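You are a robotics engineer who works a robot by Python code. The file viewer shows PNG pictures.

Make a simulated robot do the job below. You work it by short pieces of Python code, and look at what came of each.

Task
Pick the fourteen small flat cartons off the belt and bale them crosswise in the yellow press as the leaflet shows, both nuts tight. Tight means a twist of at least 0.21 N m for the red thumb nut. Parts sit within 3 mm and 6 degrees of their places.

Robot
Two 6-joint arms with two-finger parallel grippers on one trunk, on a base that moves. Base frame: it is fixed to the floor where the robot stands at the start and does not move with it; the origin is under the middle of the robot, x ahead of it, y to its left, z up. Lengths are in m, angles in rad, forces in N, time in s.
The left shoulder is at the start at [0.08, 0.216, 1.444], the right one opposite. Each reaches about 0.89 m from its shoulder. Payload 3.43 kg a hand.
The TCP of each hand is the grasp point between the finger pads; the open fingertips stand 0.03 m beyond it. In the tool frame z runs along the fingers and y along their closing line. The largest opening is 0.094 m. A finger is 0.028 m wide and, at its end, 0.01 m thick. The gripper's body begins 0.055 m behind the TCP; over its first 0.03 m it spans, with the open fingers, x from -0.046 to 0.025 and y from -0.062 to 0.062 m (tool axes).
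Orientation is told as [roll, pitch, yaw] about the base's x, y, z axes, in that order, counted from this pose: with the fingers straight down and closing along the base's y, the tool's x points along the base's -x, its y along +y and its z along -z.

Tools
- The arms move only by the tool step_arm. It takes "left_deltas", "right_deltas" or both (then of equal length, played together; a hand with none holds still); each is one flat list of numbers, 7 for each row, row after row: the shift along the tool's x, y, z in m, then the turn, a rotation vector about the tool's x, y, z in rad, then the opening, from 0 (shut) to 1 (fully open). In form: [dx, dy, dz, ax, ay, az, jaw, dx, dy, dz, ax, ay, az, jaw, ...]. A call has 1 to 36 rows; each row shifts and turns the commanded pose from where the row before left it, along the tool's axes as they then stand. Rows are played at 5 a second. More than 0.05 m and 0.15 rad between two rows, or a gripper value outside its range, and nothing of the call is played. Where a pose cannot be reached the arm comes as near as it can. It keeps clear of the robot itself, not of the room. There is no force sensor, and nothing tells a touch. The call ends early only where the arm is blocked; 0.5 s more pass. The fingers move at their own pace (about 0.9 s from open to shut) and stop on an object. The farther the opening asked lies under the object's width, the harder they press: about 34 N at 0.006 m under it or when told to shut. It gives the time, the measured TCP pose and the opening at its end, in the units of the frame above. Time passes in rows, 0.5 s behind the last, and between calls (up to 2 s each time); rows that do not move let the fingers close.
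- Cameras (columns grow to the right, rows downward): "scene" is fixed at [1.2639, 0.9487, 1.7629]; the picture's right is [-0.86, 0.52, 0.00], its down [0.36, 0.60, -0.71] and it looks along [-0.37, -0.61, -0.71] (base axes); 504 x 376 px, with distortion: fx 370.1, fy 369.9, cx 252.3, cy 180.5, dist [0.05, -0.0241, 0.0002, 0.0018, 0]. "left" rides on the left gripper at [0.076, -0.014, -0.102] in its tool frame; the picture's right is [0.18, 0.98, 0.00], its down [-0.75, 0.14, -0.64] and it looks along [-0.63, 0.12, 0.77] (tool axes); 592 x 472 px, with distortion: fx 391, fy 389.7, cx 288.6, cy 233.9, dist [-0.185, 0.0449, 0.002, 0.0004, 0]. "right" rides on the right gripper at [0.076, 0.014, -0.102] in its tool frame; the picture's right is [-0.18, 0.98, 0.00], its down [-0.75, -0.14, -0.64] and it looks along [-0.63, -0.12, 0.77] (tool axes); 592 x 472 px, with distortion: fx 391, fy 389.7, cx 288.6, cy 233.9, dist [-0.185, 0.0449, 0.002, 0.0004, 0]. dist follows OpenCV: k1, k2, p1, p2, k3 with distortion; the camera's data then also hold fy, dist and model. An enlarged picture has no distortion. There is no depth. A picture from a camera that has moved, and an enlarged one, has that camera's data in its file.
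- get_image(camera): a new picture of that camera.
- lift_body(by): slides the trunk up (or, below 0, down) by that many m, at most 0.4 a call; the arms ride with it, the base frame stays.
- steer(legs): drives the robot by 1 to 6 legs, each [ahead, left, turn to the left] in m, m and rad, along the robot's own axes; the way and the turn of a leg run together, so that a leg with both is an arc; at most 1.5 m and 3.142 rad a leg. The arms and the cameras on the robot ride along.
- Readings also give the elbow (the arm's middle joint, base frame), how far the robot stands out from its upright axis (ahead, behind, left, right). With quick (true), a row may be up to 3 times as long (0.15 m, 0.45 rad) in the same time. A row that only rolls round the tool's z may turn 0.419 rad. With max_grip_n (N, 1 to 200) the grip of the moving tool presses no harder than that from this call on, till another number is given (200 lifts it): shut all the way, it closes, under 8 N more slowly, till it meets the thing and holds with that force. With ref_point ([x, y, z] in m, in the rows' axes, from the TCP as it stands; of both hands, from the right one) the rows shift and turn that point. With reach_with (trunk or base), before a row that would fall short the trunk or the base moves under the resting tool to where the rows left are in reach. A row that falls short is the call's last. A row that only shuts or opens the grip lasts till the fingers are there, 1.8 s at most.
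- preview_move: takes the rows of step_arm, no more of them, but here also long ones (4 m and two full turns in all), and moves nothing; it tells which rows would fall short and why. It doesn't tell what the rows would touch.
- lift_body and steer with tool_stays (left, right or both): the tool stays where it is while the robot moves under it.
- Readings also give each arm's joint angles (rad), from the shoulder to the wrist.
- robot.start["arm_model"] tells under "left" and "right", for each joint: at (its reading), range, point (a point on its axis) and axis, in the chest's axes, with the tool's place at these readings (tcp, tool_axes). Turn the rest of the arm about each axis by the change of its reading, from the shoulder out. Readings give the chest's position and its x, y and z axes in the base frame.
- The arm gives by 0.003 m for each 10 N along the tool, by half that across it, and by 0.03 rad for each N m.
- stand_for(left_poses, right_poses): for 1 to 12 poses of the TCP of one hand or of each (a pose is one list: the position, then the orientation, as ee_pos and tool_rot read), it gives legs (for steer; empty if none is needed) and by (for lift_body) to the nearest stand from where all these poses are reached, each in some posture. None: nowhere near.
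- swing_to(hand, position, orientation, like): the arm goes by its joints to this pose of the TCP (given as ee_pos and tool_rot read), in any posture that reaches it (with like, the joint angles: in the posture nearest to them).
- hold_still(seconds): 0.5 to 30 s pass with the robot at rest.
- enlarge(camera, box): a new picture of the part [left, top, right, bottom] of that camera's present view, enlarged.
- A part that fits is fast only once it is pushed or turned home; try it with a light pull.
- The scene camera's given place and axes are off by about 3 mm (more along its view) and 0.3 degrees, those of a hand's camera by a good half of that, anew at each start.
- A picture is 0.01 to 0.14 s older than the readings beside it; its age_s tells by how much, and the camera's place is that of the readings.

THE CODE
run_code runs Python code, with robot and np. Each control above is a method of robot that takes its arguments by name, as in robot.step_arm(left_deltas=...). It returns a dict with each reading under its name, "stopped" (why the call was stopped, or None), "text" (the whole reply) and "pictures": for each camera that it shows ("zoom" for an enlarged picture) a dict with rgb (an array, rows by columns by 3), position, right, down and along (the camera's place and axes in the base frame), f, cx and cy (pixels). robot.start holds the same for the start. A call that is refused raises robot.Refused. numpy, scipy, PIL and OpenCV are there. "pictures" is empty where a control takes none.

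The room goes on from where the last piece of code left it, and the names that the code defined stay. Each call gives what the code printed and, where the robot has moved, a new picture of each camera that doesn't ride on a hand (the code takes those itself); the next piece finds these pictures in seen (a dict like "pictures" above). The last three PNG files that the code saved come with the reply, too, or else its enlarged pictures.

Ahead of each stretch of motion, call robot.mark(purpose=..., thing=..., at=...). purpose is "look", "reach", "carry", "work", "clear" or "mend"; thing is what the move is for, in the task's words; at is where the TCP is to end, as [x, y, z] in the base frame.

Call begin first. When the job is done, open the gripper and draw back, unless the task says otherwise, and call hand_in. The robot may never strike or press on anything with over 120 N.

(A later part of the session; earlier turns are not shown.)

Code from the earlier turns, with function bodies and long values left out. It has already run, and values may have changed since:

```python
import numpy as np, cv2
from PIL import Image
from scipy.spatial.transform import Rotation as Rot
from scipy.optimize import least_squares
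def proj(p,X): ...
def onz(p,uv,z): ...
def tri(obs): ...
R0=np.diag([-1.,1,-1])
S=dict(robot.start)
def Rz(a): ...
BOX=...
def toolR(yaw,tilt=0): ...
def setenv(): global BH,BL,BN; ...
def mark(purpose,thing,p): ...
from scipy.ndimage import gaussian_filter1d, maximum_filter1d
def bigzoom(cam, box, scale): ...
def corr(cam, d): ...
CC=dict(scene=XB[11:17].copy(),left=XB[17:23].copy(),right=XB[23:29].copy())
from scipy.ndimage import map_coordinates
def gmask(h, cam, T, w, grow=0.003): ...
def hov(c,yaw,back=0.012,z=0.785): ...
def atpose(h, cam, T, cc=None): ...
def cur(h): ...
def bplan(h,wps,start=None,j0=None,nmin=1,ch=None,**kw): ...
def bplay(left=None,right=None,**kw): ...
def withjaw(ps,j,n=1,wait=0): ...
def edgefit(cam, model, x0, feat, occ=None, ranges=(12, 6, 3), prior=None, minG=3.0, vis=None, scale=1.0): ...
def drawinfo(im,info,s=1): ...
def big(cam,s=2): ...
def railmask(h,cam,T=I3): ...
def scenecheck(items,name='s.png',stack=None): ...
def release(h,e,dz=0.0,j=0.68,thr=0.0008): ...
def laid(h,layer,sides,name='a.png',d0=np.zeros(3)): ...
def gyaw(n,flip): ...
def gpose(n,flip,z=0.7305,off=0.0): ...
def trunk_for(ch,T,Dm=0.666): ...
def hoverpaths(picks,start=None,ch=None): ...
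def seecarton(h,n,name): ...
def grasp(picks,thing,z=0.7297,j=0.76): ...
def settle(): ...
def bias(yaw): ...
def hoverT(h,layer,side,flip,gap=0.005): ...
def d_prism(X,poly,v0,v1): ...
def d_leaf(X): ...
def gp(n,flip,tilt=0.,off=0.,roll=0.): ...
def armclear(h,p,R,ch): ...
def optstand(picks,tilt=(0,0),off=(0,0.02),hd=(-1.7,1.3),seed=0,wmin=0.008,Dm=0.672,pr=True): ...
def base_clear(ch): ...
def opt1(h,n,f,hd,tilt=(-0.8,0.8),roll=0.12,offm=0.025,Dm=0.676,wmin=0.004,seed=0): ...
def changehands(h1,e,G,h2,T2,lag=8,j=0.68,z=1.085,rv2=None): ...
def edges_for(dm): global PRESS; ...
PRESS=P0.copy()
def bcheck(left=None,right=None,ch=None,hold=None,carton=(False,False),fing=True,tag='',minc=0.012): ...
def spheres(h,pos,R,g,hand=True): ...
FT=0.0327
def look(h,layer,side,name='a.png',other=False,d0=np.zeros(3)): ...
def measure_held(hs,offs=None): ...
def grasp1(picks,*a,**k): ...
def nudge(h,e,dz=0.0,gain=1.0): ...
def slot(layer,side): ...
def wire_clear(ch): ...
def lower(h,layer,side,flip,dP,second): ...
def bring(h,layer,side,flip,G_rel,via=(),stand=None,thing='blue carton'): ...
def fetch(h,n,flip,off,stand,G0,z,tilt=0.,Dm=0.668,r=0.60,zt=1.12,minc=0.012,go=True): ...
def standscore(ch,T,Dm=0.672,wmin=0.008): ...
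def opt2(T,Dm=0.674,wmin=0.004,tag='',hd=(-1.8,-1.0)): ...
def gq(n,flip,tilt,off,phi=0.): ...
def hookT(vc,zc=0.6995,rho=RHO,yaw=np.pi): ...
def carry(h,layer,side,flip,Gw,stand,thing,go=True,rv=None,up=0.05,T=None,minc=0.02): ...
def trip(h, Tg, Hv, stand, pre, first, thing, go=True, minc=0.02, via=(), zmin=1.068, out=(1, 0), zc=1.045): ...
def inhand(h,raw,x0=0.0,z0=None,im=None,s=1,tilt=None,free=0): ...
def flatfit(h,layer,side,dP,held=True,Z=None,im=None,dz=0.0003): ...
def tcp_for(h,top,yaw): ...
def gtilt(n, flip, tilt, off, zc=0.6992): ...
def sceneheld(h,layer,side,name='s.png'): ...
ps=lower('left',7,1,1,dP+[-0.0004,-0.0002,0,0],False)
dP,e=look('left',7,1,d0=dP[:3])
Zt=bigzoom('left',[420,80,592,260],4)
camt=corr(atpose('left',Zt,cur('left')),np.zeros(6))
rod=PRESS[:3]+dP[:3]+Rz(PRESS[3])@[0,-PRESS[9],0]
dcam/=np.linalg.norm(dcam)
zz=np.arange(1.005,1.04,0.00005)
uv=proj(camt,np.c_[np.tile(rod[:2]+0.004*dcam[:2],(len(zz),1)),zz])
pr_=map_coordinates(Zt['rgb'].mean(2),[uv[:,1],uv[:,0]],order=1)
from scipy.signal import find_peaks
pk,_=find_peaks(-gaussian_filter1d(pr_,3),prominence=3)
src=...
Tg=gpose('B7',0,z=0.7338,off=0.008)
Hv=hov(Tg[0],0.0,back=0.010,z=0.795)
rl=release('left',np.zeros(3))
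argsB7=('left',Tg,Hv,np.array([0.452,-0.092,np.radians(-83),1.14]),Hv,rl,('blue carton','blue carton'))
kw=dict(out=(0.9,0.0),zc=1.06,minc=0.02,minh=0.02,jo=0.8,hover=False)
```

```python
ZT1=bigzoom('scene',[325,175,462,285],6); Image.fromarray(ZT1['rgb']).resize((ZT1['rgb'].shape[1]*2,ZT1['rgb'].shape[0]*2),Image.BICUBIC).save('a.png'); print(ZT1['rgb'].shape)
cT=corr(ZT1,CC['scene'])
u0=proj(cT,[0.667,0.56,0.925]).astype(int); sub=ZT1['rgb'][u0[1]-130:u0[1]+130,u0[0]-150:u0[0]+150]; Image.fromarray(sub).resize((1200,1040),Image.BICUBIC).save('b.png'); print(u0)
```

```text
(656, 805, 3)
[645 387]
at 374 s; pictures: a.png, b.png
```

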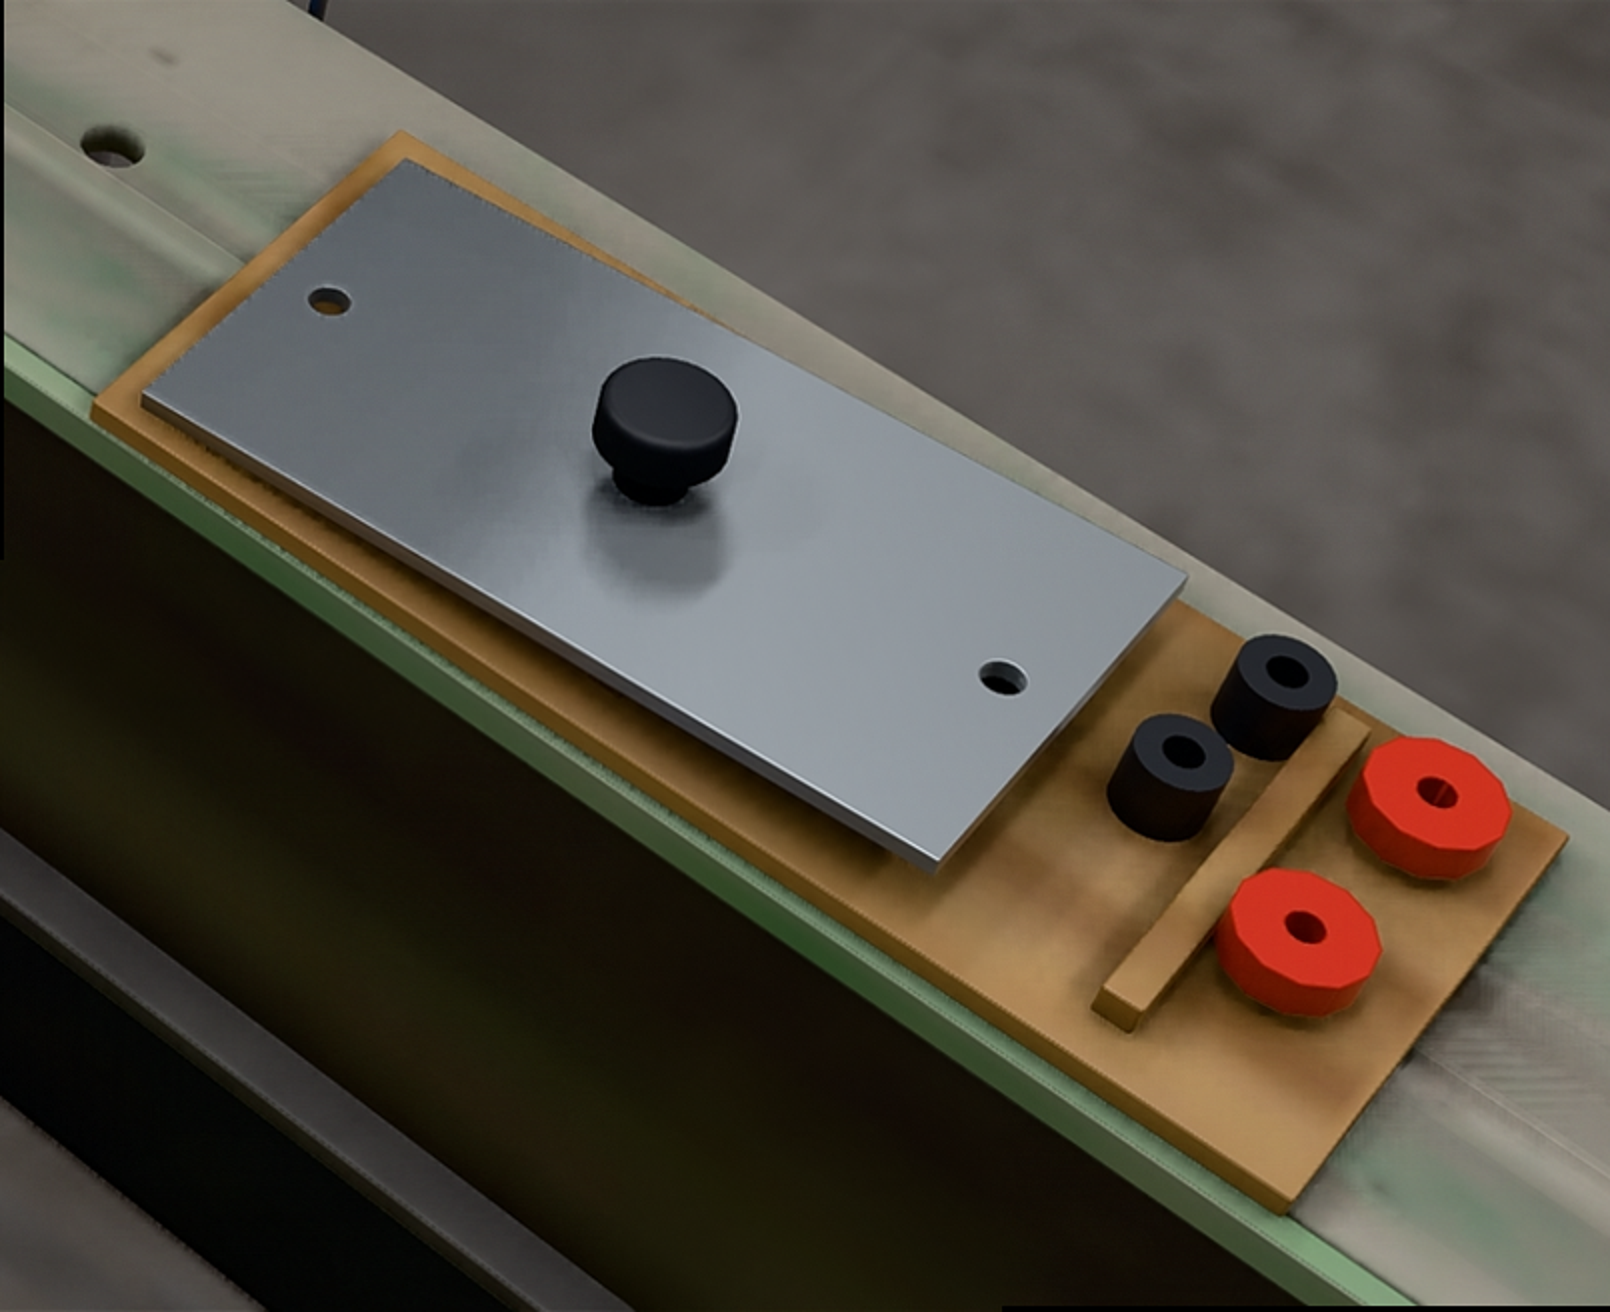

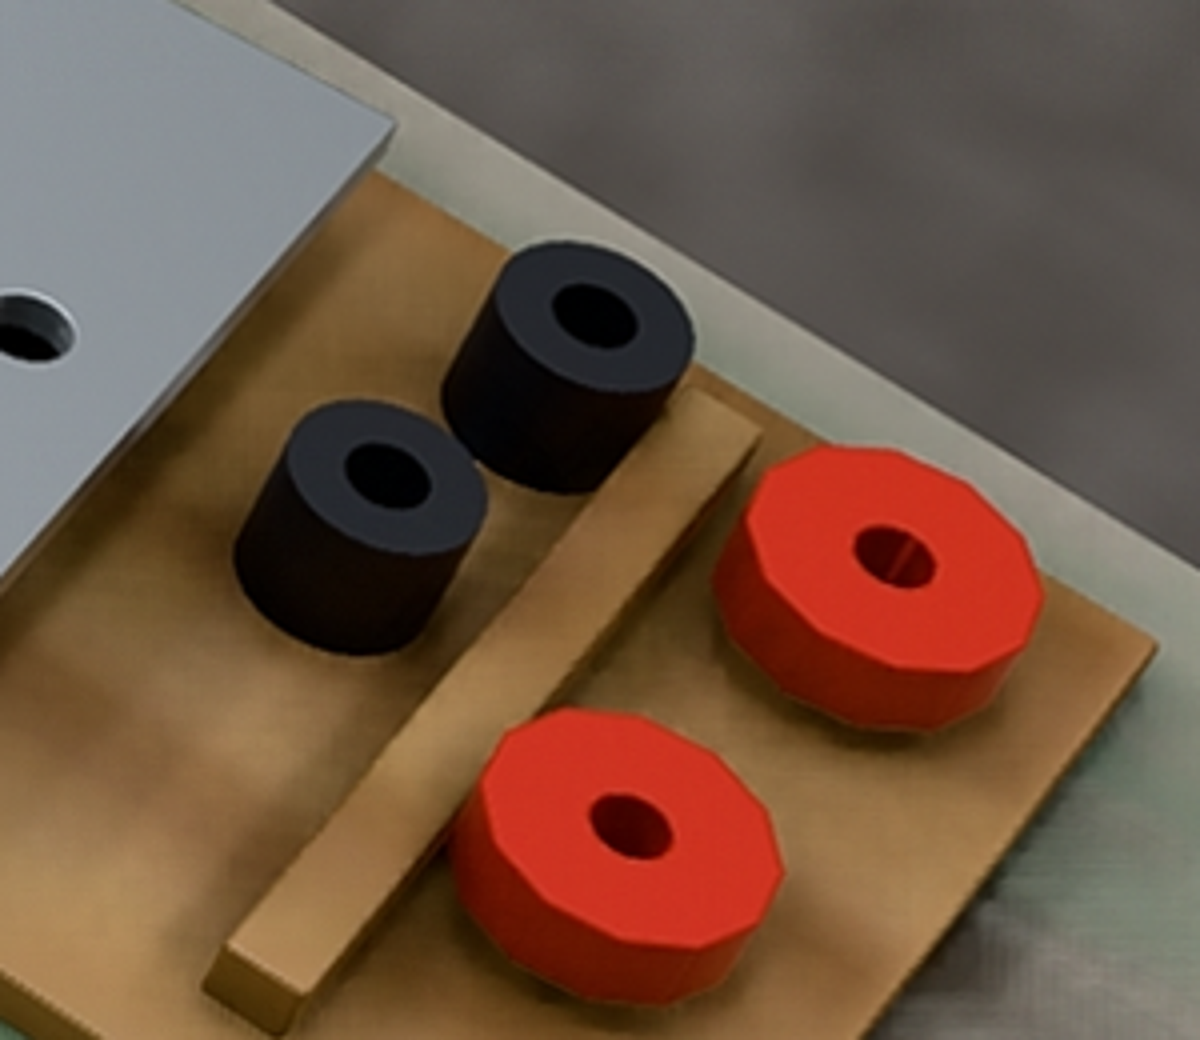

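```python
h2=lambda uv:(np.array(uv,float)+0.5)/2-0.5
pp=h2([(407,160),(143,397),(935,861),(1188,574),(329,300),(1003,678)])
def plate_pts(a,b,hh=0.0918): return np.array([[-a,-b,0],[a,-b,0],[a,b,0],[-a,b,0],[0,-hh,0],[0,hh,0]])
def f_(x): return (proj(cT,x[:3]+plate_pts(x[6],x[7])@Rot.from_rotvec(x[3:6]).as_matrix().T)-pp).ravel()
s=least_squares(f_,[0.68,0.40,0.917,0,0,0,0.057,0.108],x_scale=0.001); print('plate',s.x[:3].round(4),'rot deg',np.degrees(s.x[3:6]).round(2),s.x[6:].round(4),s.fun.round(1)); PL0=s.x.copy()
tp=h2([(402,130),(92,403),(1287,1200),(1568,835)])
for z in(0.906,0.908,0.91): print(z,onz(cT,tp,z)[:,:2].round(4).tolist())
print('tray side', onz(cT,h2((1283,1216)),0.9).round(4), onz(cT,h2((90,418)),0.9).round(4))
h4=lambda uv:(np.array(uv,float)+0.5)/4-0.5+[u0[0]-150,u0[1]-130]
for nm,uv,zs in [('sl far',(595,316),(0.927,0.93,0.933)),('sl near',(387,476),(0.927,0.93,0.933)),('nut a',(895,557),(0.918,0.921,0.924)),('nut b',(631,826),(0.918,0.921,0.924))]:
    print(nm,[onz(cT,h4(uv),z)[:2].round(4) for z in zs])
print('rib',onz(cT,h4([(226,947),(303,992),(762,430),(693,386)]),0.916)[:,:2].round(4).tolist(),onz(cT,h4([(204,988),(285,1036)]),0.908)[:,:2].round(4).tolist())
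```

```text
plate [0.6974 0.41   0.9248] rot deg [4.97 0.79 0.59] [0.0571 0.1069] [ 0.1 -0.3  0.1 -0.8 -0.   0.  -0.1 -0.5 -0.3  1.2  0.1  0.4]
0.906 [[0.6235, 0.2913], [0.7598, 0.2931], [0.7548, 0.6111], [0.6191, 0.6098]]
0.908 [[0.6255, 0.2922], [0.7614, 0.294], [0.7564, 0.6112], [0.6211, 0.6099]]
0.91 [[0.6274, 0.293], [0.763, 0.2949], [0.758, 0.6113], [0.623, 0.61]]
tray side [0.7543 0.6121 0.9   ] [0.7594 0.2933 0.9   ]
sl far [array([0.642, 0.545]), array([0.6448, 0.5454]), array([0.6477, 0.5458])]
sl near [array([0.6804, 0.5396]), array([0.6832, 0.5401]), array([0.6859, 0.5405])]
nut a [array([0.6408, 0.5843]), array([0.6436, 0.5846]), array([0.6465, 0.5848])]
nut b [array([0.6969, 0.5811]), array([0.6996, 0.5814]), array([0.7022, 0.5816])]
rib [[0.7424, 0.5576], [0.7416, 0.5664], [0.6329, 0.565], [0.6327, 0.5564]] [[0.7425, 0.5577], [0.7417, 0.567]]
at 374 s; pictures: none, as the robot has not moved
```

```python
BOX['tray']=([0.62,0.285,0.9],[0.765,0.615,0.936]); BOX['knob']=([0.678,0.388,0.9],[0.715,0.425,0.965]); setenv()
CF=np.array([0.097,0.118,np.radians(-10),1.495])
if grasp1({'left':('B7',0,0.008)},'blue carton',{'left':0.7343},j=0.74,minc=0.02):
    measure_held(['left'],{'left':0.008})
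    Gw=(np.array([1.03,-0.665,0.805]),toolR(np.radians(-65)))
    if carry('left',7,-1,0,Gw,CF,'blue carton',up=0.04,minc=0.02):
        dP,e=look('left',7,-1); flatfit('left',7,1,dP); sceneheld('left',7,-1)
```

```text
 left rows 7 clear 0.049 ledge/12 D 0.667 q1 0.40..0.40 q2max 0.92 q6min -1.84 q7 1.03..1.04 
 right rows 1 clear 0.304 ledge/8 D 0.469 q1 0.96..0.96 q2max -0.01 q6min -1.84 q7 -1.40..-1.40 
 arm to arm 0.291 OK
left t 377.3 p [ 0.9995 -0.6776  0.7329] yaw -0.4 w 0.0542 err mm [-0.8 -0.2 -1.4] rot [ 0.001  0.    -0.   ]
left in hand x mm: [(np.float64(-8.2), 32, 0.22), (np.float64(-7.8), 7, 0.23)]
 left rows 12 clear 0.055 ledge/12 D 0.664 q1 0.40..0.45 q2max 0.95 q6min -1.78 q7 -0.15..1.03 
 right rows 1 clear 0.304 ledge/8 D 0.469 q1 0.96..0.96 q2max -0.01 q6min -1.84 q7 -1.40..-1.40 
 arm to arm 0.291 OK
ride left clear 0.043 leaflet/8 ends [ 1.03  -0.665  1.144] yaw -65
ride right clear 0.304 ledge/8 ends [-0.003 -0.43   0.98 ] yaw -57
ride leg [0. 0. 0.] base clear 0.230
ride left clear 0.104 bar/48 ends [0.824 0.488 1.144] yaw 7
ride right clear 0.290 ledge/42 ends [ 0.286 -0.424  0.98 ] yaw 15
ride leg [-0.423 -0.126  1.261] base clear 0.230
 left rows 19 clear 0.015 rod2/53 D 0.646 q1 -0.39..0.44 q2max 0.92 q6min -1.98 q7 -1.02..-0.17 
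 right rows 1 clear 0.290 ledge/42 D 0.470 q1 0.96..0.96 q2max -0.01 q6min -1.83 q7 -1.40..-1.40 
 arm to arm 0.291 OK
left t 380.1 p [ 1.03   -0.6636  0.8054] yaw -65.0 w 0.0542 err mm [0.  1.4 0.4] rot [-0.001  0.003 -0.   ]
trunk [ 0.4583 -0.0861 -1.4359  1.5008] dt 4.8
drove to [ 0.098   0.1264 -0.2114  1.4989] aim [ 0.097  0.118 -0.175  1.5  ] dt 3.6 stands out [0.703, 0.39, 0.544, 0.556]
 left rows 18 clear 0.013 rod2/53 D 0.645 q1 -0.36..0.43 q2max 0.91 q6min -1.98 q7 -1.01..-0.17 
 right rows 1 clear 0.313 ledge/42 D 0.470 q1 0.96..0.96 q2max -0.01 q6min -1.84 q7 -1.40..-1.40 
 arm to arm 0.291 OK
left t 393.0 p [0.6451 0.0448 1.028 ] yaw -90.3 w 0.0542 err mm [-0.  -0.5  0.3] rot [-0.001 -0.006 -0.   ]
left in hand x mm: [(np.float64(-8.2), 32, 0.33), (np.float64(-7.8), 6, 0.23)]
left press seen off by mm [-1.1 -1.8 -0.3] deg -0.07 n 111 med 0.45 inl 0.79 coarse [-1. -2.  0.] 0.72/0.51
>> held carton off its place by mm [ 1.2  0.2 15.1] deg -0.01
flat: layer 7 side 1 off by mm [-1.3 -0.9 -0. ] deg -0.32 n 47 med 0.21 inl 0.85
scene: held off by mm [ 1.8 -0.1 14.7] deg -0.10 76 0.21 1.00
at 393 s; pictures: scene, h.png, a.png, s.png
```

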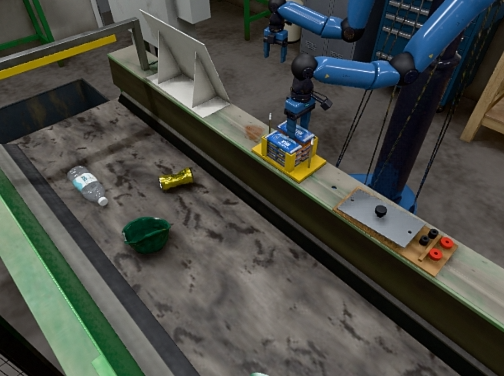

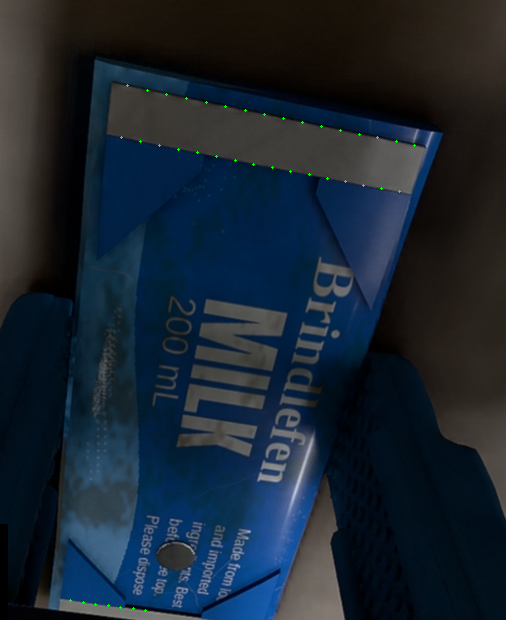

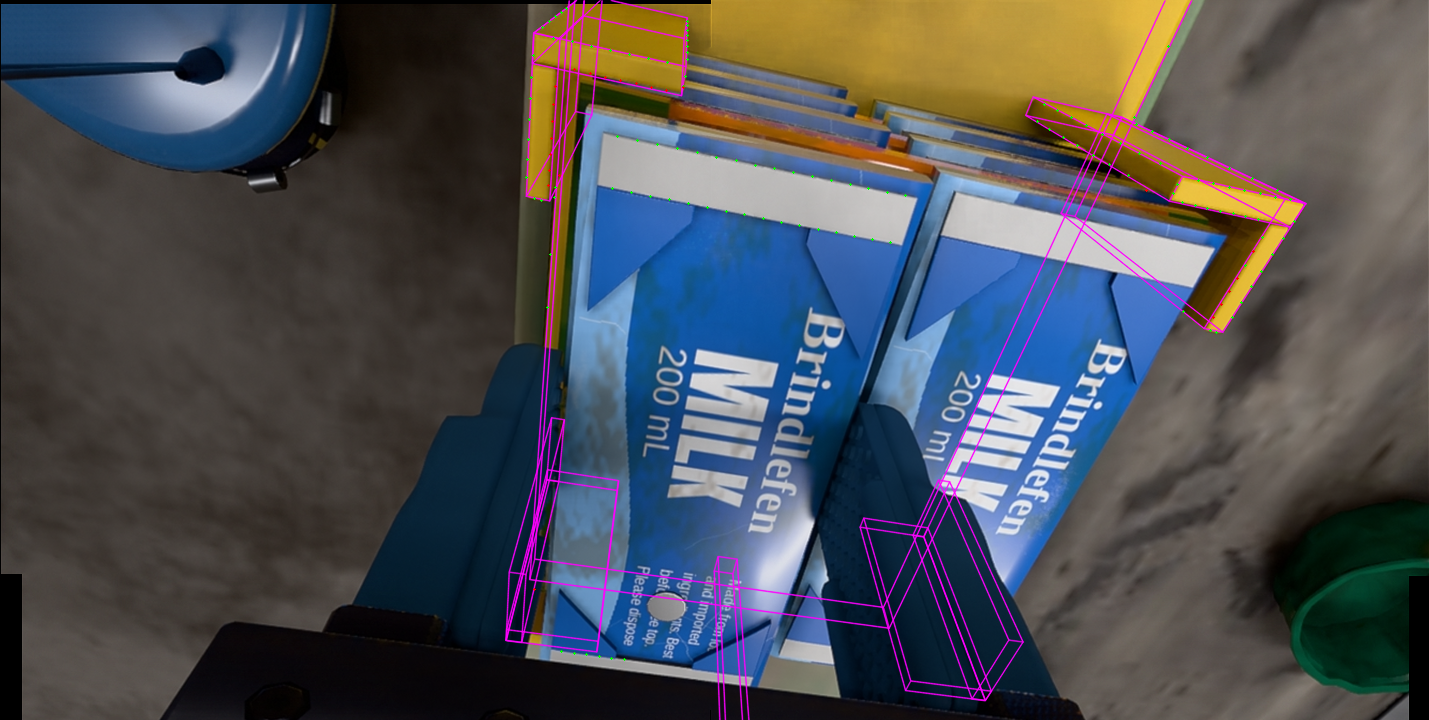

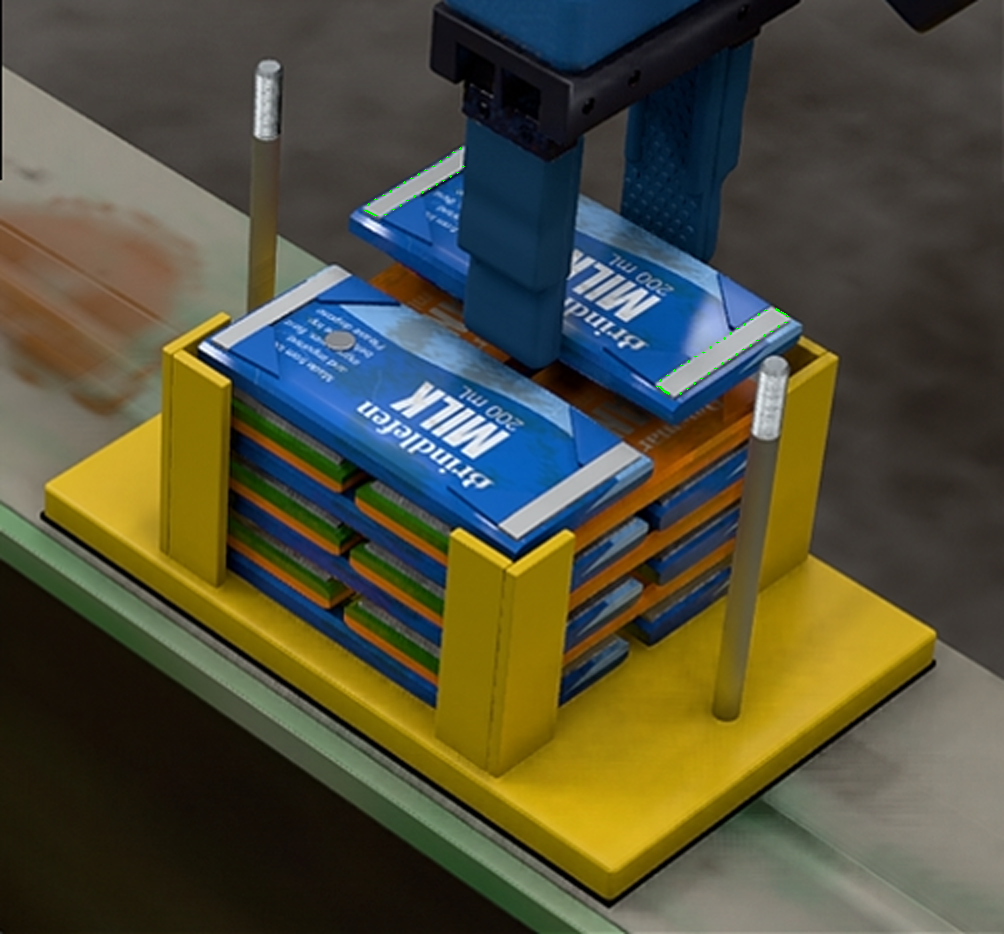

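```python
ps=lower('left',7,-1,0,dP,True); bplay(ps); dP,e=look('left',7,-1,d0=dP[:3]); sceneheld('left',7,-1)
```

```text
left t 394.1 p [0.6446 0.0448 1.0215] yaw -90.3 w 0.0542 err mm [ 0.5  0.1 -0.4] rot [ 0.     0.002 -0.   ]
left in hand x mm: [(np.float64(-8.2), 32, 0.33), (np.float64(-7.8), 6, 0.23)]
left press seen off by mm [-0.9 -2.3 -0.9] deg -0.03 n 116 med 0.49 inl 0.70 coarse [-0.  -0.5  0. ] 0.72/0.51
>> held carton off its place by mm [0.5 0.6 9.1] deg -0.02
scene: held off by mm [0.3 0.1 8.2] deg -0.16 76 0.21 1.00
at 394 s; pictures: scene, a.png, s.png
```

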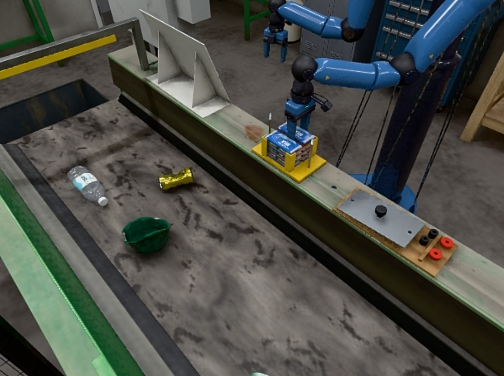

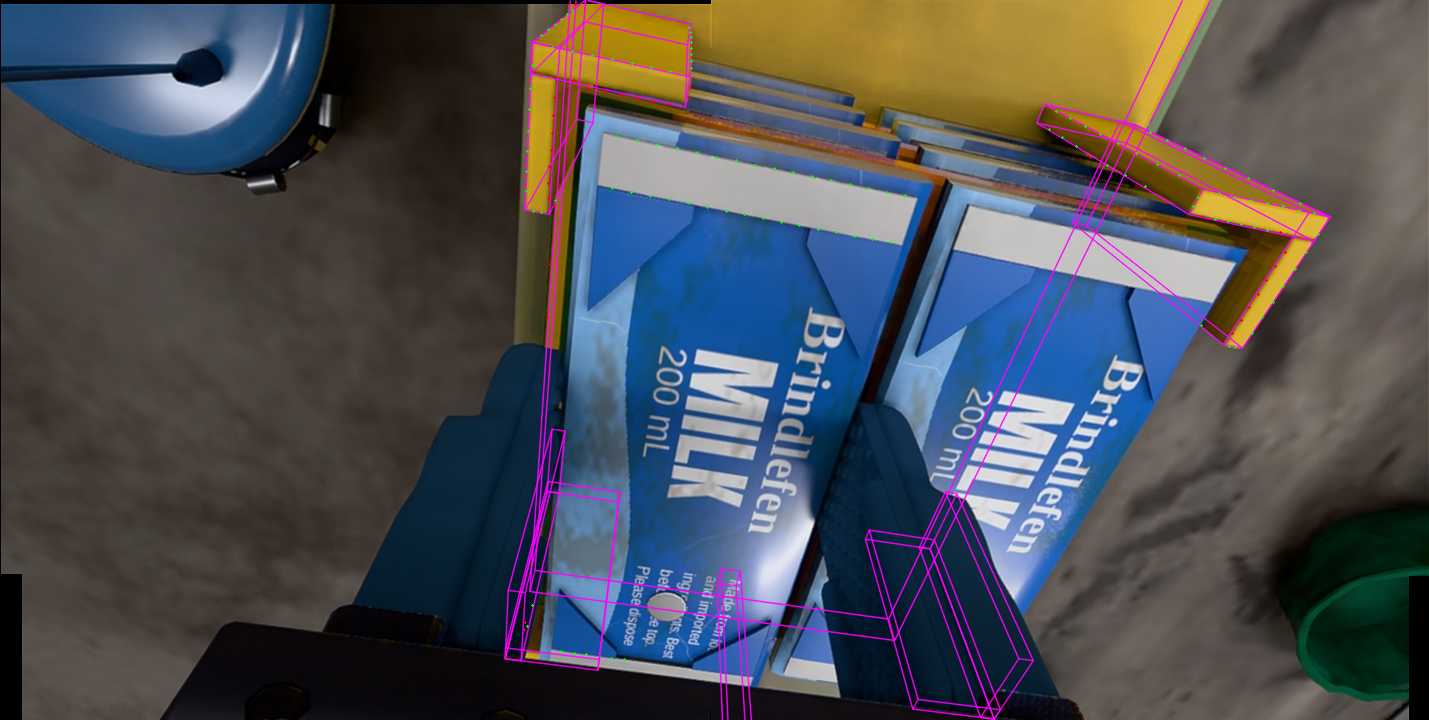

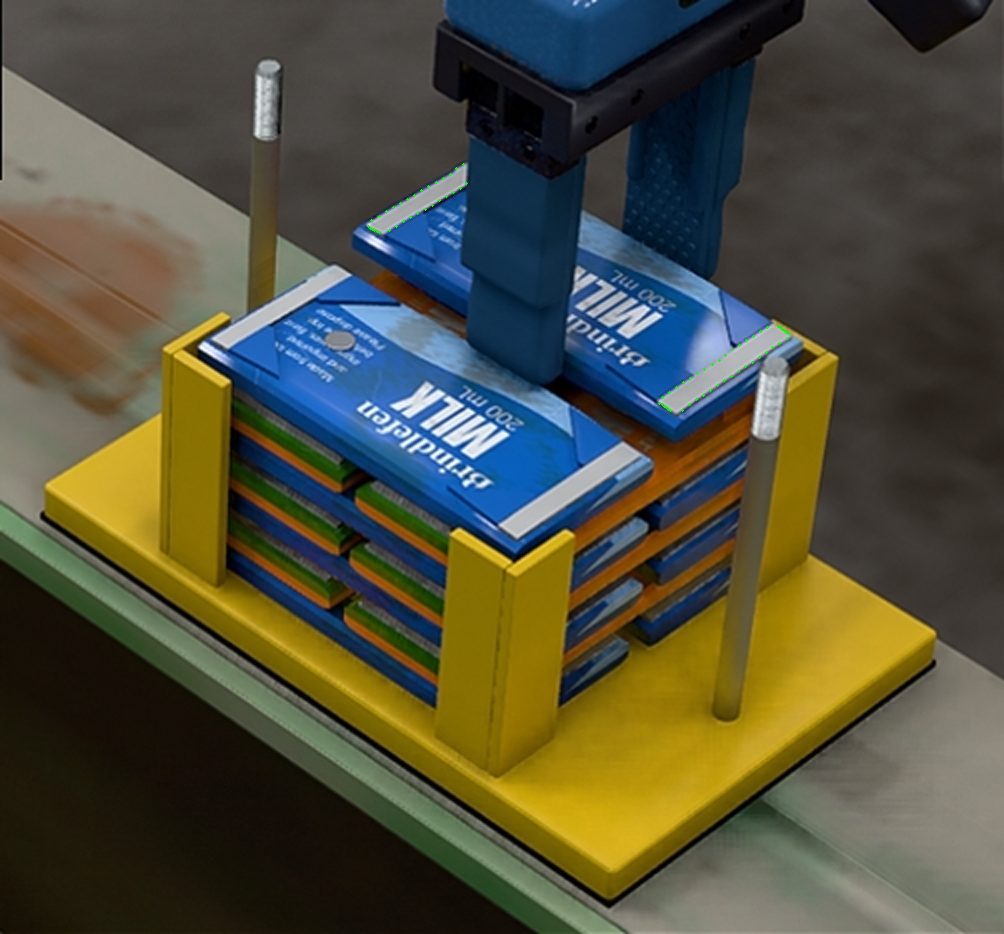

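```python
Rp=Rot.from_rotvec(PL0[3:6]*[1,0.3,1]).as_matrix(); im=big(ZT1)
def circle(c,R,r,n=48,a0=0,a1=2*np.pi):
    a=np.linspace(a0,a1,n,endpoint=False); return c+(np.c_[np.cos(a),np.sin(a),0*a]*r)@R.T,np.c_[-np.sin(a),np.cos(a),0*a]@R.T,-np.c_[np.cos(a),np.sin(a),0*a]@R.T
def dots(im,cam,X,s=1,col=(255,0,255),r=1):
    for u in (proj(cam,X)+0.5)*s-0.5: cv2.circle(im,(int(round(u[0])),int(round(u[1]))),r,col,-1)
hs=np.linspace(0.02,0.045,251); d=[np.linalg.norm(proj(cT,PL0[:3]+h_*Rp[:,2])-h2((668,402))) for h_ in hs]; KH=hs[np.argmin(d)]; print('knob top',KH,min(d))
dots(im,cT,circle(PL0[:3]+KH*Rp[:,2],Rp,0.017)[0],2); dots(im,cT,circle(PL0[:3]+(KH-0.015)*Rp[:,2],Rp,0.017)[0],2,(0,255,0))
for s_ in(-1,1): dots(im,cT,circle(PL0[:3]+s_*0.0918*Rp[:,1],Rp,0.0055,24)[0],2)
Image.fromarray(im[200:760,250:1100]).resize((1700,1120)).save('b.png')
Rk=Rp@toolR(0.0); PK=PL0[:3]+[-0.001,0.0,-0.0015]; TK=(PK+(FT+0.006)*Rp[:,2],Rk); HK=(TK[0]+0.048*Rp[:,2]+[-0.008,0,0],Rk)
p,R=cur('left'); rl=release('left',e*0.5,dz=-0.0002,thr=0.002)
a=bplan('left',[dict(p=p+[0,0,0.015],v=0.012,b=0),dict(p=[p[0]+0.002,p[1]+0.004,1.086],v=0.04,b=0.015),dict(p=[0.685,0.22,1.088],R=toolR(np.radians(-45)),b=0.05),dict(p=HK[0]+[0,-0.01,0.03],R=Rk,j=0.62,b=0.03),dict(p=HK[0],v=0.02)],start=rl[-1][:2],j0=0.68)
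print(TK[0],HK[0]); bcheck(rl+a,minc=0.003)
```

```text
knob top 0.0277 0.07339702212812634
[0.6966 0.4067 0.9618] [0.6888 0.4025 1.0096]
 left rows 21 clear 0.016 rod2/42 D 0.576 q1 -0.36..0.35 q2max 0.48 q6min -1.98 q7 -1.01..-0.13 
 right rows 1 clear 0.313 ledge/42 D 0.470 q1 0.96..0.96 q2max -0.01 q6min -1.84 q7 -1.40..-1.40 
 arm to arm 0.291 OK
at 394 s; pictures: b.png
```

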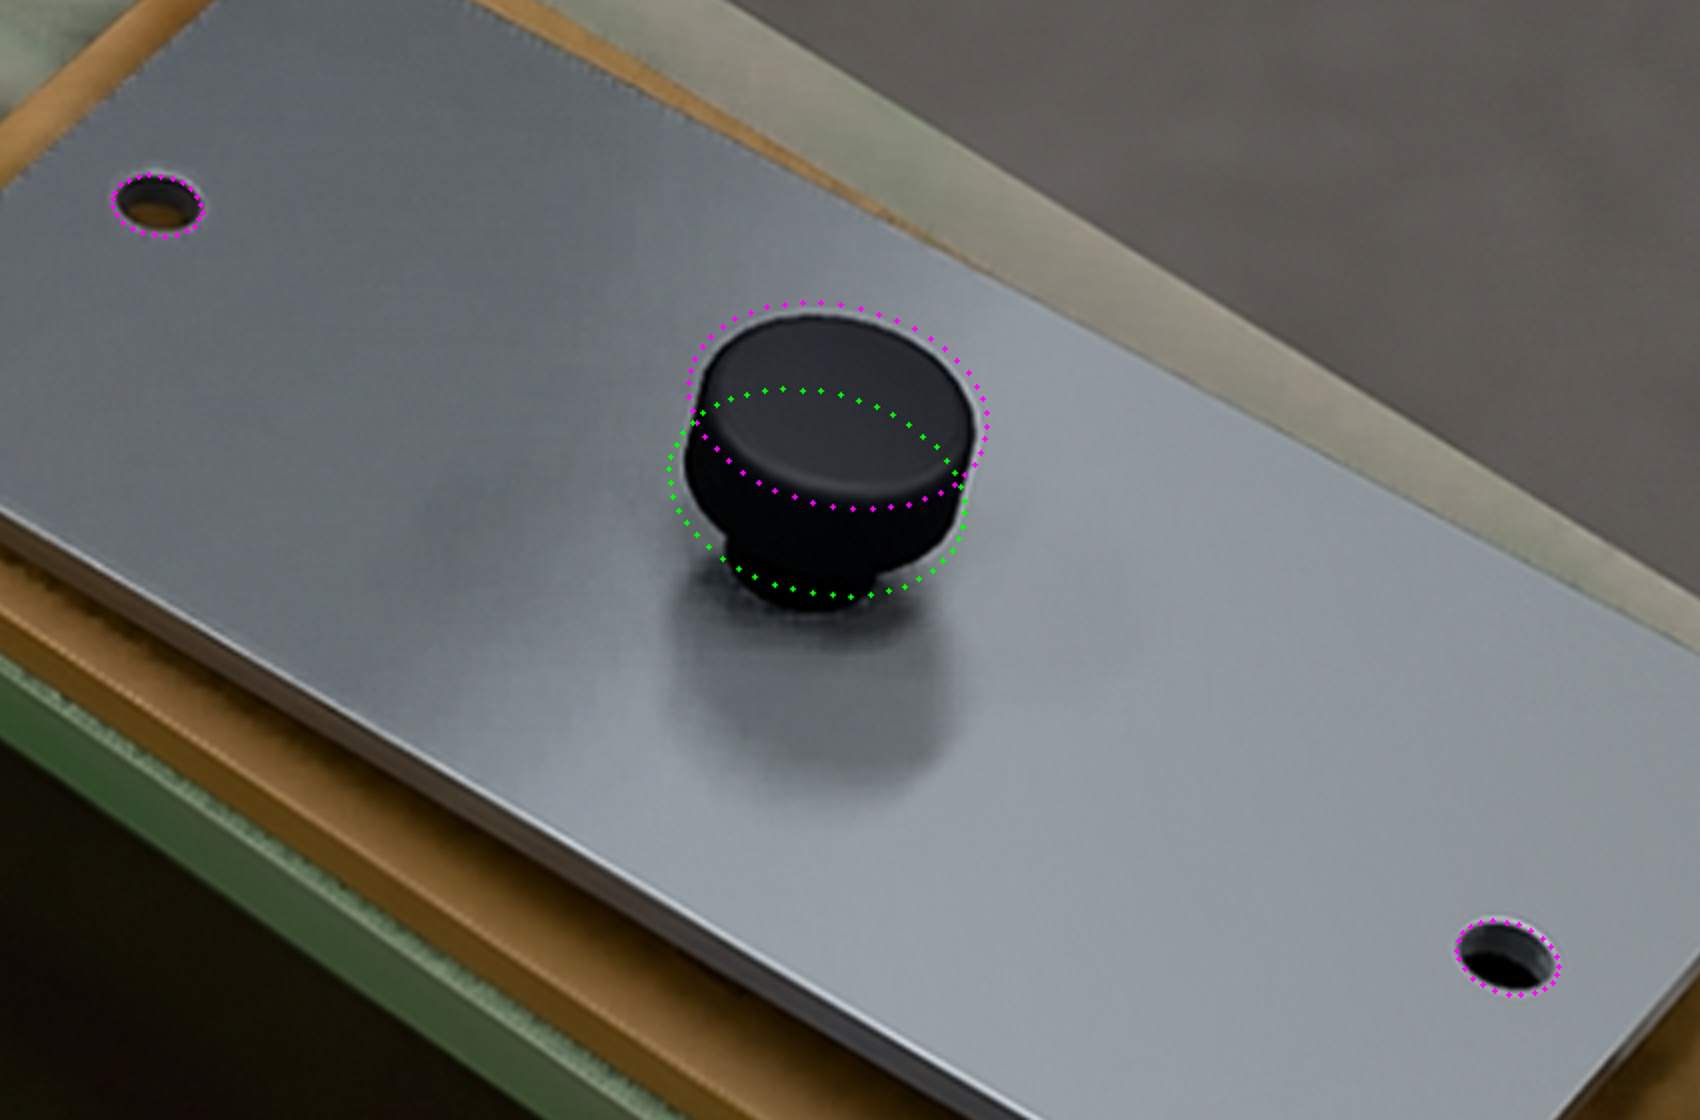

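```python
mark('clear','blue carton',rl[-1][0]); bplay(rl); mark('reach','press plate',TK[0]); bplay(a)
scenecheck([(7,-1),(7,1)])
ZP=bigzoom('left',[0,0,592,300],2); Image.fromarray(ZP['rgb']).save('a.png'); TP=cur('left')
```

```text
left t 395.1 p [0.6439 0.0444 1.0213] yaw -90.3 w 0.0639 err mm [-0.7 -0.4  0. ] rot [-0. -0.  0.]
left t 399.1 p [0.6884 0.4029 1.0096] yaw 0.7 w 0.0581 err mm [-0.4  0.4  0. ] rot [-0.001  0.002  0.002]
scene press seen off by mm [ 1.1 -0.7 -0. ] deg 0.11 n 209 med 0.19 inl 0.83 coarse [ 2.  -0.5  0. ] 0.72/0.72
scene: layer 7 side -1 off by mm [ 1.   0.1 -0. ] deg 0.17 n 87 med 0.22 inl 0.98
scene: layer 7 side 1 off by mm [ 0.4 -0.3 -0. ] deg -0.29 n 88 med 0.18 inl 1.00
at 399 s; pictures: scene, s.png, a.png
```

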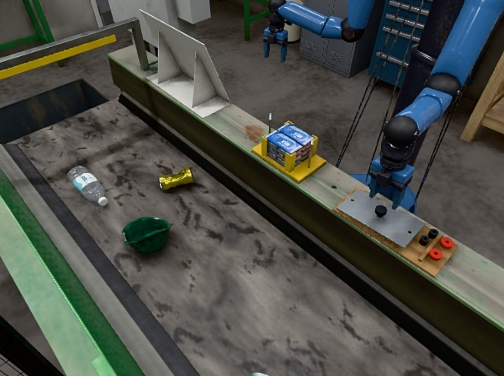

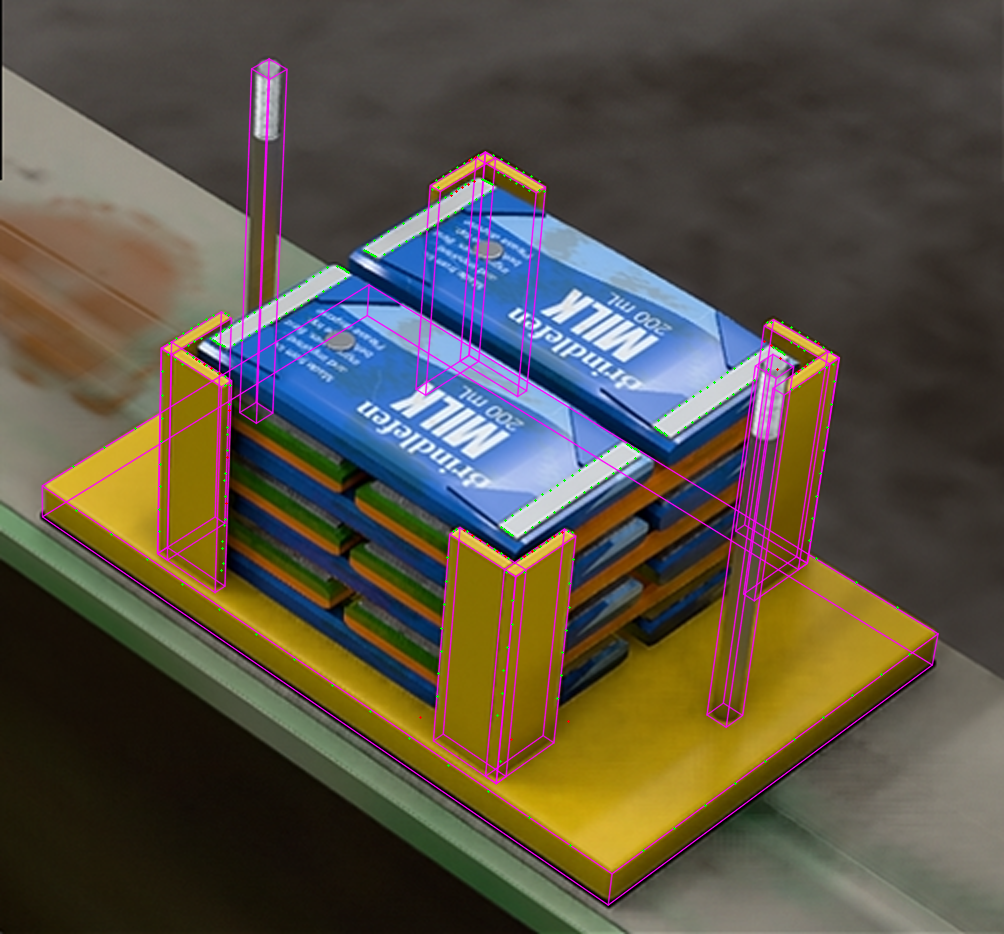

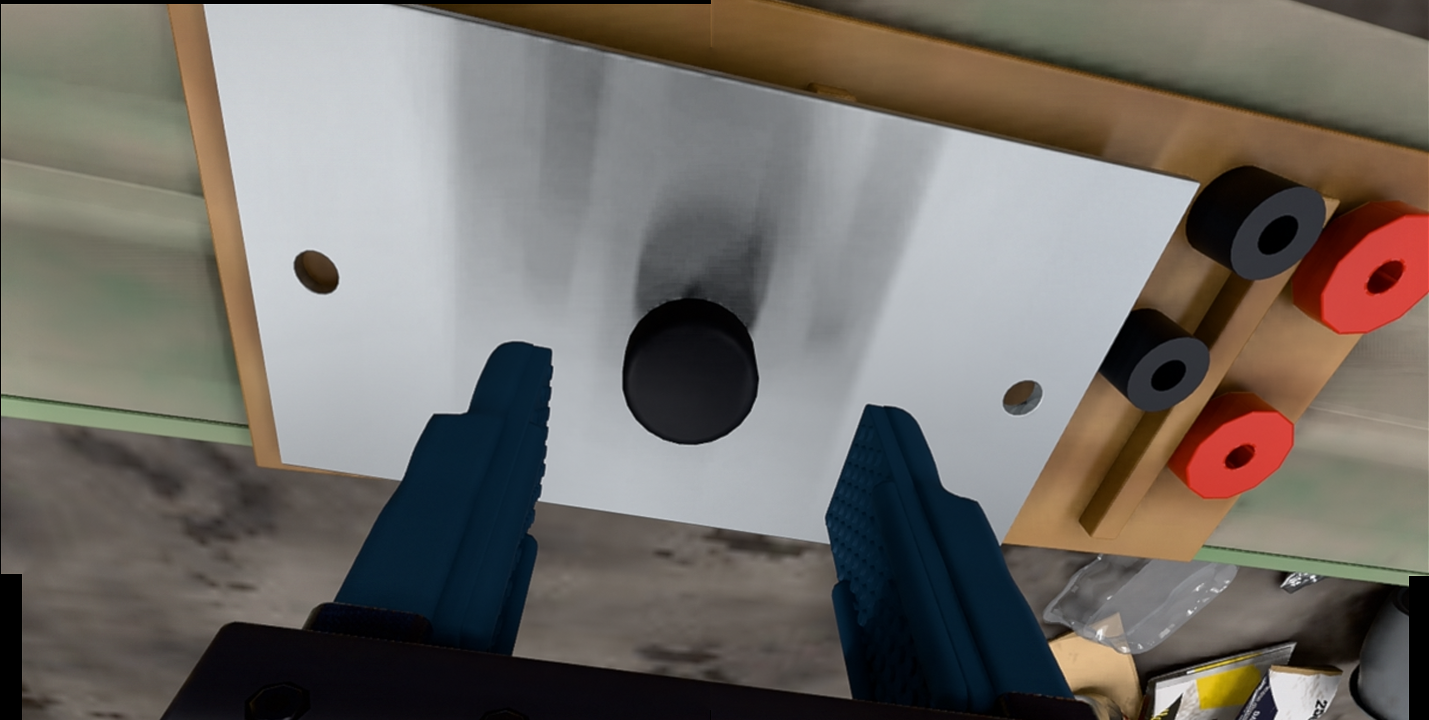

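```python
cP=atpose('left',ZP,TP)
def plate_edges(a,b,rh,hh):
    X=[];Tn=[];In=[]
    for s_ in(-1,1):
        for t in np.linspace(-0.9,0.9,24): X.append([s_*a,t*b,0]);Tn.append([0,1,0]);In.append([-s_,0,0])
        for t in np.linspace(-0.9,0.9,14): X.append([t*a,s_*b,0]);Tn.append([1,0,0]);In.append([0,-s_,0])
        c_,t_,i_=circle(np.array([0,s_*hh,0]),np.eye(3),rh,24); X+=list(c_);Tn+=list(t_);In+=list(-i_)
    return np.array(X,float),np.array(Tn,float),np.array(In,float)
PG=np.array([0.057,0.107,0.0052,0.0918])
def fitplate(cam,p0,Rr,occ,free=False,im=None,ranges=(14,6,3),sig=(0.01,0.01,0.005,0.03,0.03,0.05),s=1):
    def model(x):
        X,Tn,In=plate_edges(*(PG+np.r_[x[6:9],0] if free else PG)); R=Rr@Rot.from_rotvec(x[3:6]).as_matrix(); return p0+x[:3]+X@R.T,Tn@R.T,In@R.T
    F=cam['rgb'].astype(np.float32).min(2,keepdims=True)
    x,info=edgefit(cam,model,np.zeros(9 if free else 6),F,occ,ranges,prior=lambda y:y/np.r_[sig,[0.003]*(len(y)-6)],scale=1)
    if im is not None: drawinfo(im,info,s)
    R=Rr@Rot.from_rotvec(x[3:6]).as_matrix(); print('plate',(p0+x[:3]).round(4),'deg',Rot.from_matrix(R).as_rotvec(degrees=True).round(2),(PG[:3]+x[6:]).round(4) if free else '','n',info['n'],'med %.2f inl %.2f'%(info['med'],info['inl'])); return p0+x[:3],R,x
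occ=gmask('left',cP,TP,S['left_gripper_width'],0.0)|railmask('left',cP); im=ZP['rgb'].copy()
pk_,Rk_,x=fitplate(cP,PK,Rp,occ,free=True,im=im,ranges=(25,10,4,3)); Image.fromarray(im).save('a.png')
for nm,us,uh in [('sl far',(595,316),(1277,233)),('sl near',(387,476),(1168,375)),('nut a',(895,557),(1385,277)),('nut b',(631,826),(1239,457))]:
    print(nm,tri([(cT,h4(us)),(cP,np.array(uh,float))]))
print('holes',tri([(cT,pp[4]),(cP,np.array((317,272.)))]),tri([(cT,pp[5]),(cP,np.array((1023,398.)))]))
```

```text
plate [0.6937 0.4095 0.9205] deg [ 4.58 -0.02  0.62] [0.0575 0.1078 0.0052] n 105 med 0.14 inl 1.00
sl far (array([0.6419, 0.5449, 0.9267]), [array([-0.4,  0.1]), array([ 1. , -0.3])])
sl near (array([0.6804, 0.5395, 0.9269]), [array([-0.2,  0. ]), array([ 0.4, -0.1])])
nut a (array([0.6469, 0.5847, 0.9241]), [array([-0.7,  0.2]), array([ 1.6, -0.4])])
nut b (array([0.7025, 0.5814, 0.9239]), [array([-0.8,  0.1]), array([ 1.4, -0.2])])
holes (array([0.6947, 0.3176, 0.9134]), [array([1. , 0.9]), array([-3. ,  0.1])]) (array([0.6925, 0.5007, 0.9286]), [array([ 0.3, -0. ]), array([-0.5,  0.1])])
at 399 s; pictures: a.png
```

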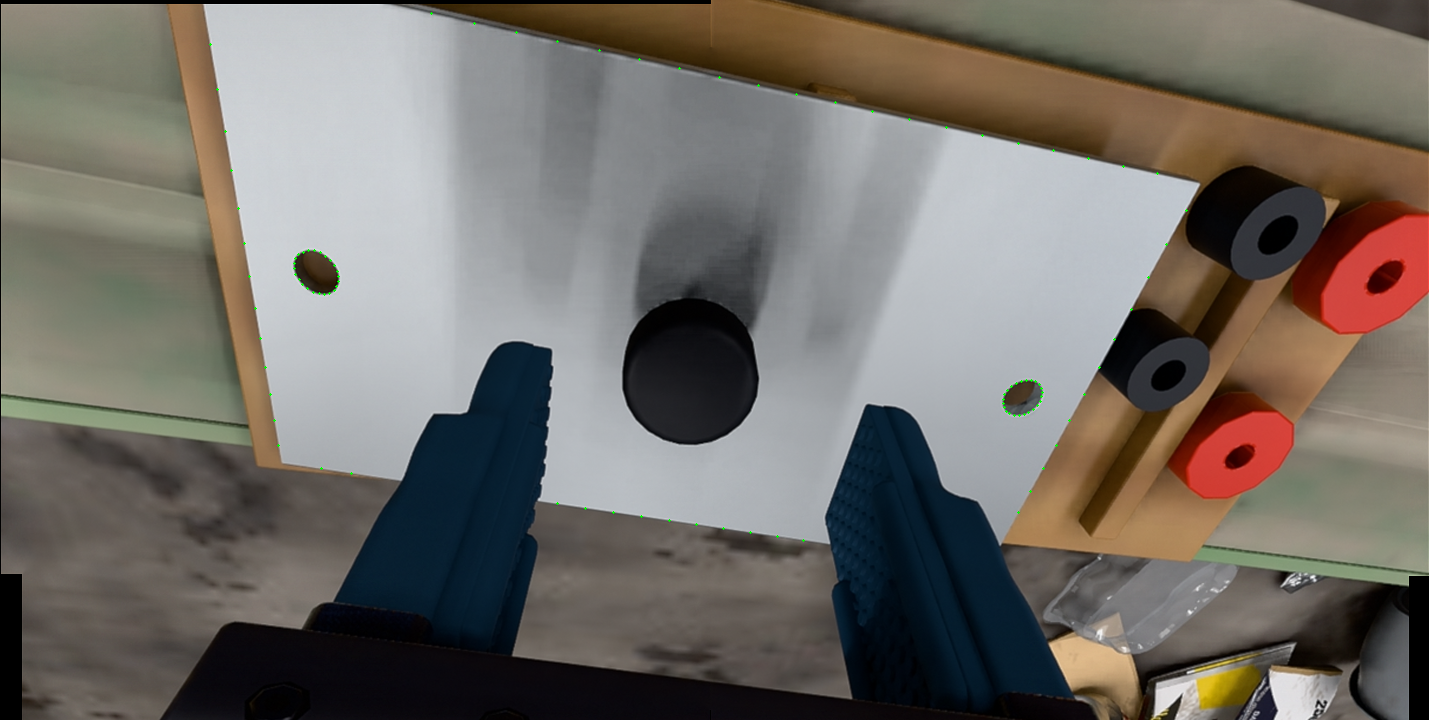

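```python
PG=np.array([0.0575,0.1078,0.0052,0.0918]); PARTS=dict(sa=np.array([0.6419,0.5449,0.9267]),sb=np.array([0.6804,0.5395,0.9269]),na=np.array([0.6469,0.5847,0.9241]),nb=np.array([0.7025,0.5814,0.9239]))
Rk=Rk_@toolR(0.0); TK=(pk_+[-0.001,0,0]+(FT+0.006)*Rk_[:,2],Rk)
ps=bplan('left',[dict(p=TK[0]+0.026*Rk_[:,2],R=Rk,j=0.52,v=0.02,b=0.008),dict(p=TK[0],v=0.012)]); ps=withjaw(ps,0,wait=1)
bplay(ps,max_grip_n=40)
def heldplate(name='a.png',prev=None):
    Z=bigzoom('left',[0,0,592,300],2); T=cur('left'); cam=atpose('left',Z,T); occ=gmask('left',cam,T,S['left_gripper_width'],0.0)|railmask('left',cam); im=Z['rgb'].copy()
    p0,Rr=(pk_,Rk_) if prev is None else (T[0]+T[1]@prev[0],T[1]@prev[1])
    p,R,x=fitplate(cam,p0,Rr,occ,im=im,ranges=(16,6,3)); Image.fromarray(im).save(name); H=(T[1].T@(p-T[0]),T[1].T@R)
    print('in tool mm',(H[0]*1000).round(2),'deg',Rot.from_matrix(R0@H[1]).as_rotvec(degrees=True).round(2)); return H,Z,im
HPL,Z,im=heldplate()
```

```text
left t 401.4 p [0.6928 0.406  0.9588] yaw 0.3 w 0.0314 err mm [ 0.1 -0.4 -0.3] rot [ 0.002  0.002 -0.006]
plate [0.6935 0.4094 0.9202] deg [4.56 0.03 0.65]  n 107 med 0.16 inl 1.00
in tool mm [-0.79  0.18 38.74] deg [-0.13 -0.03  0.39]
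at 401 s; pictures: scene, a.png
```

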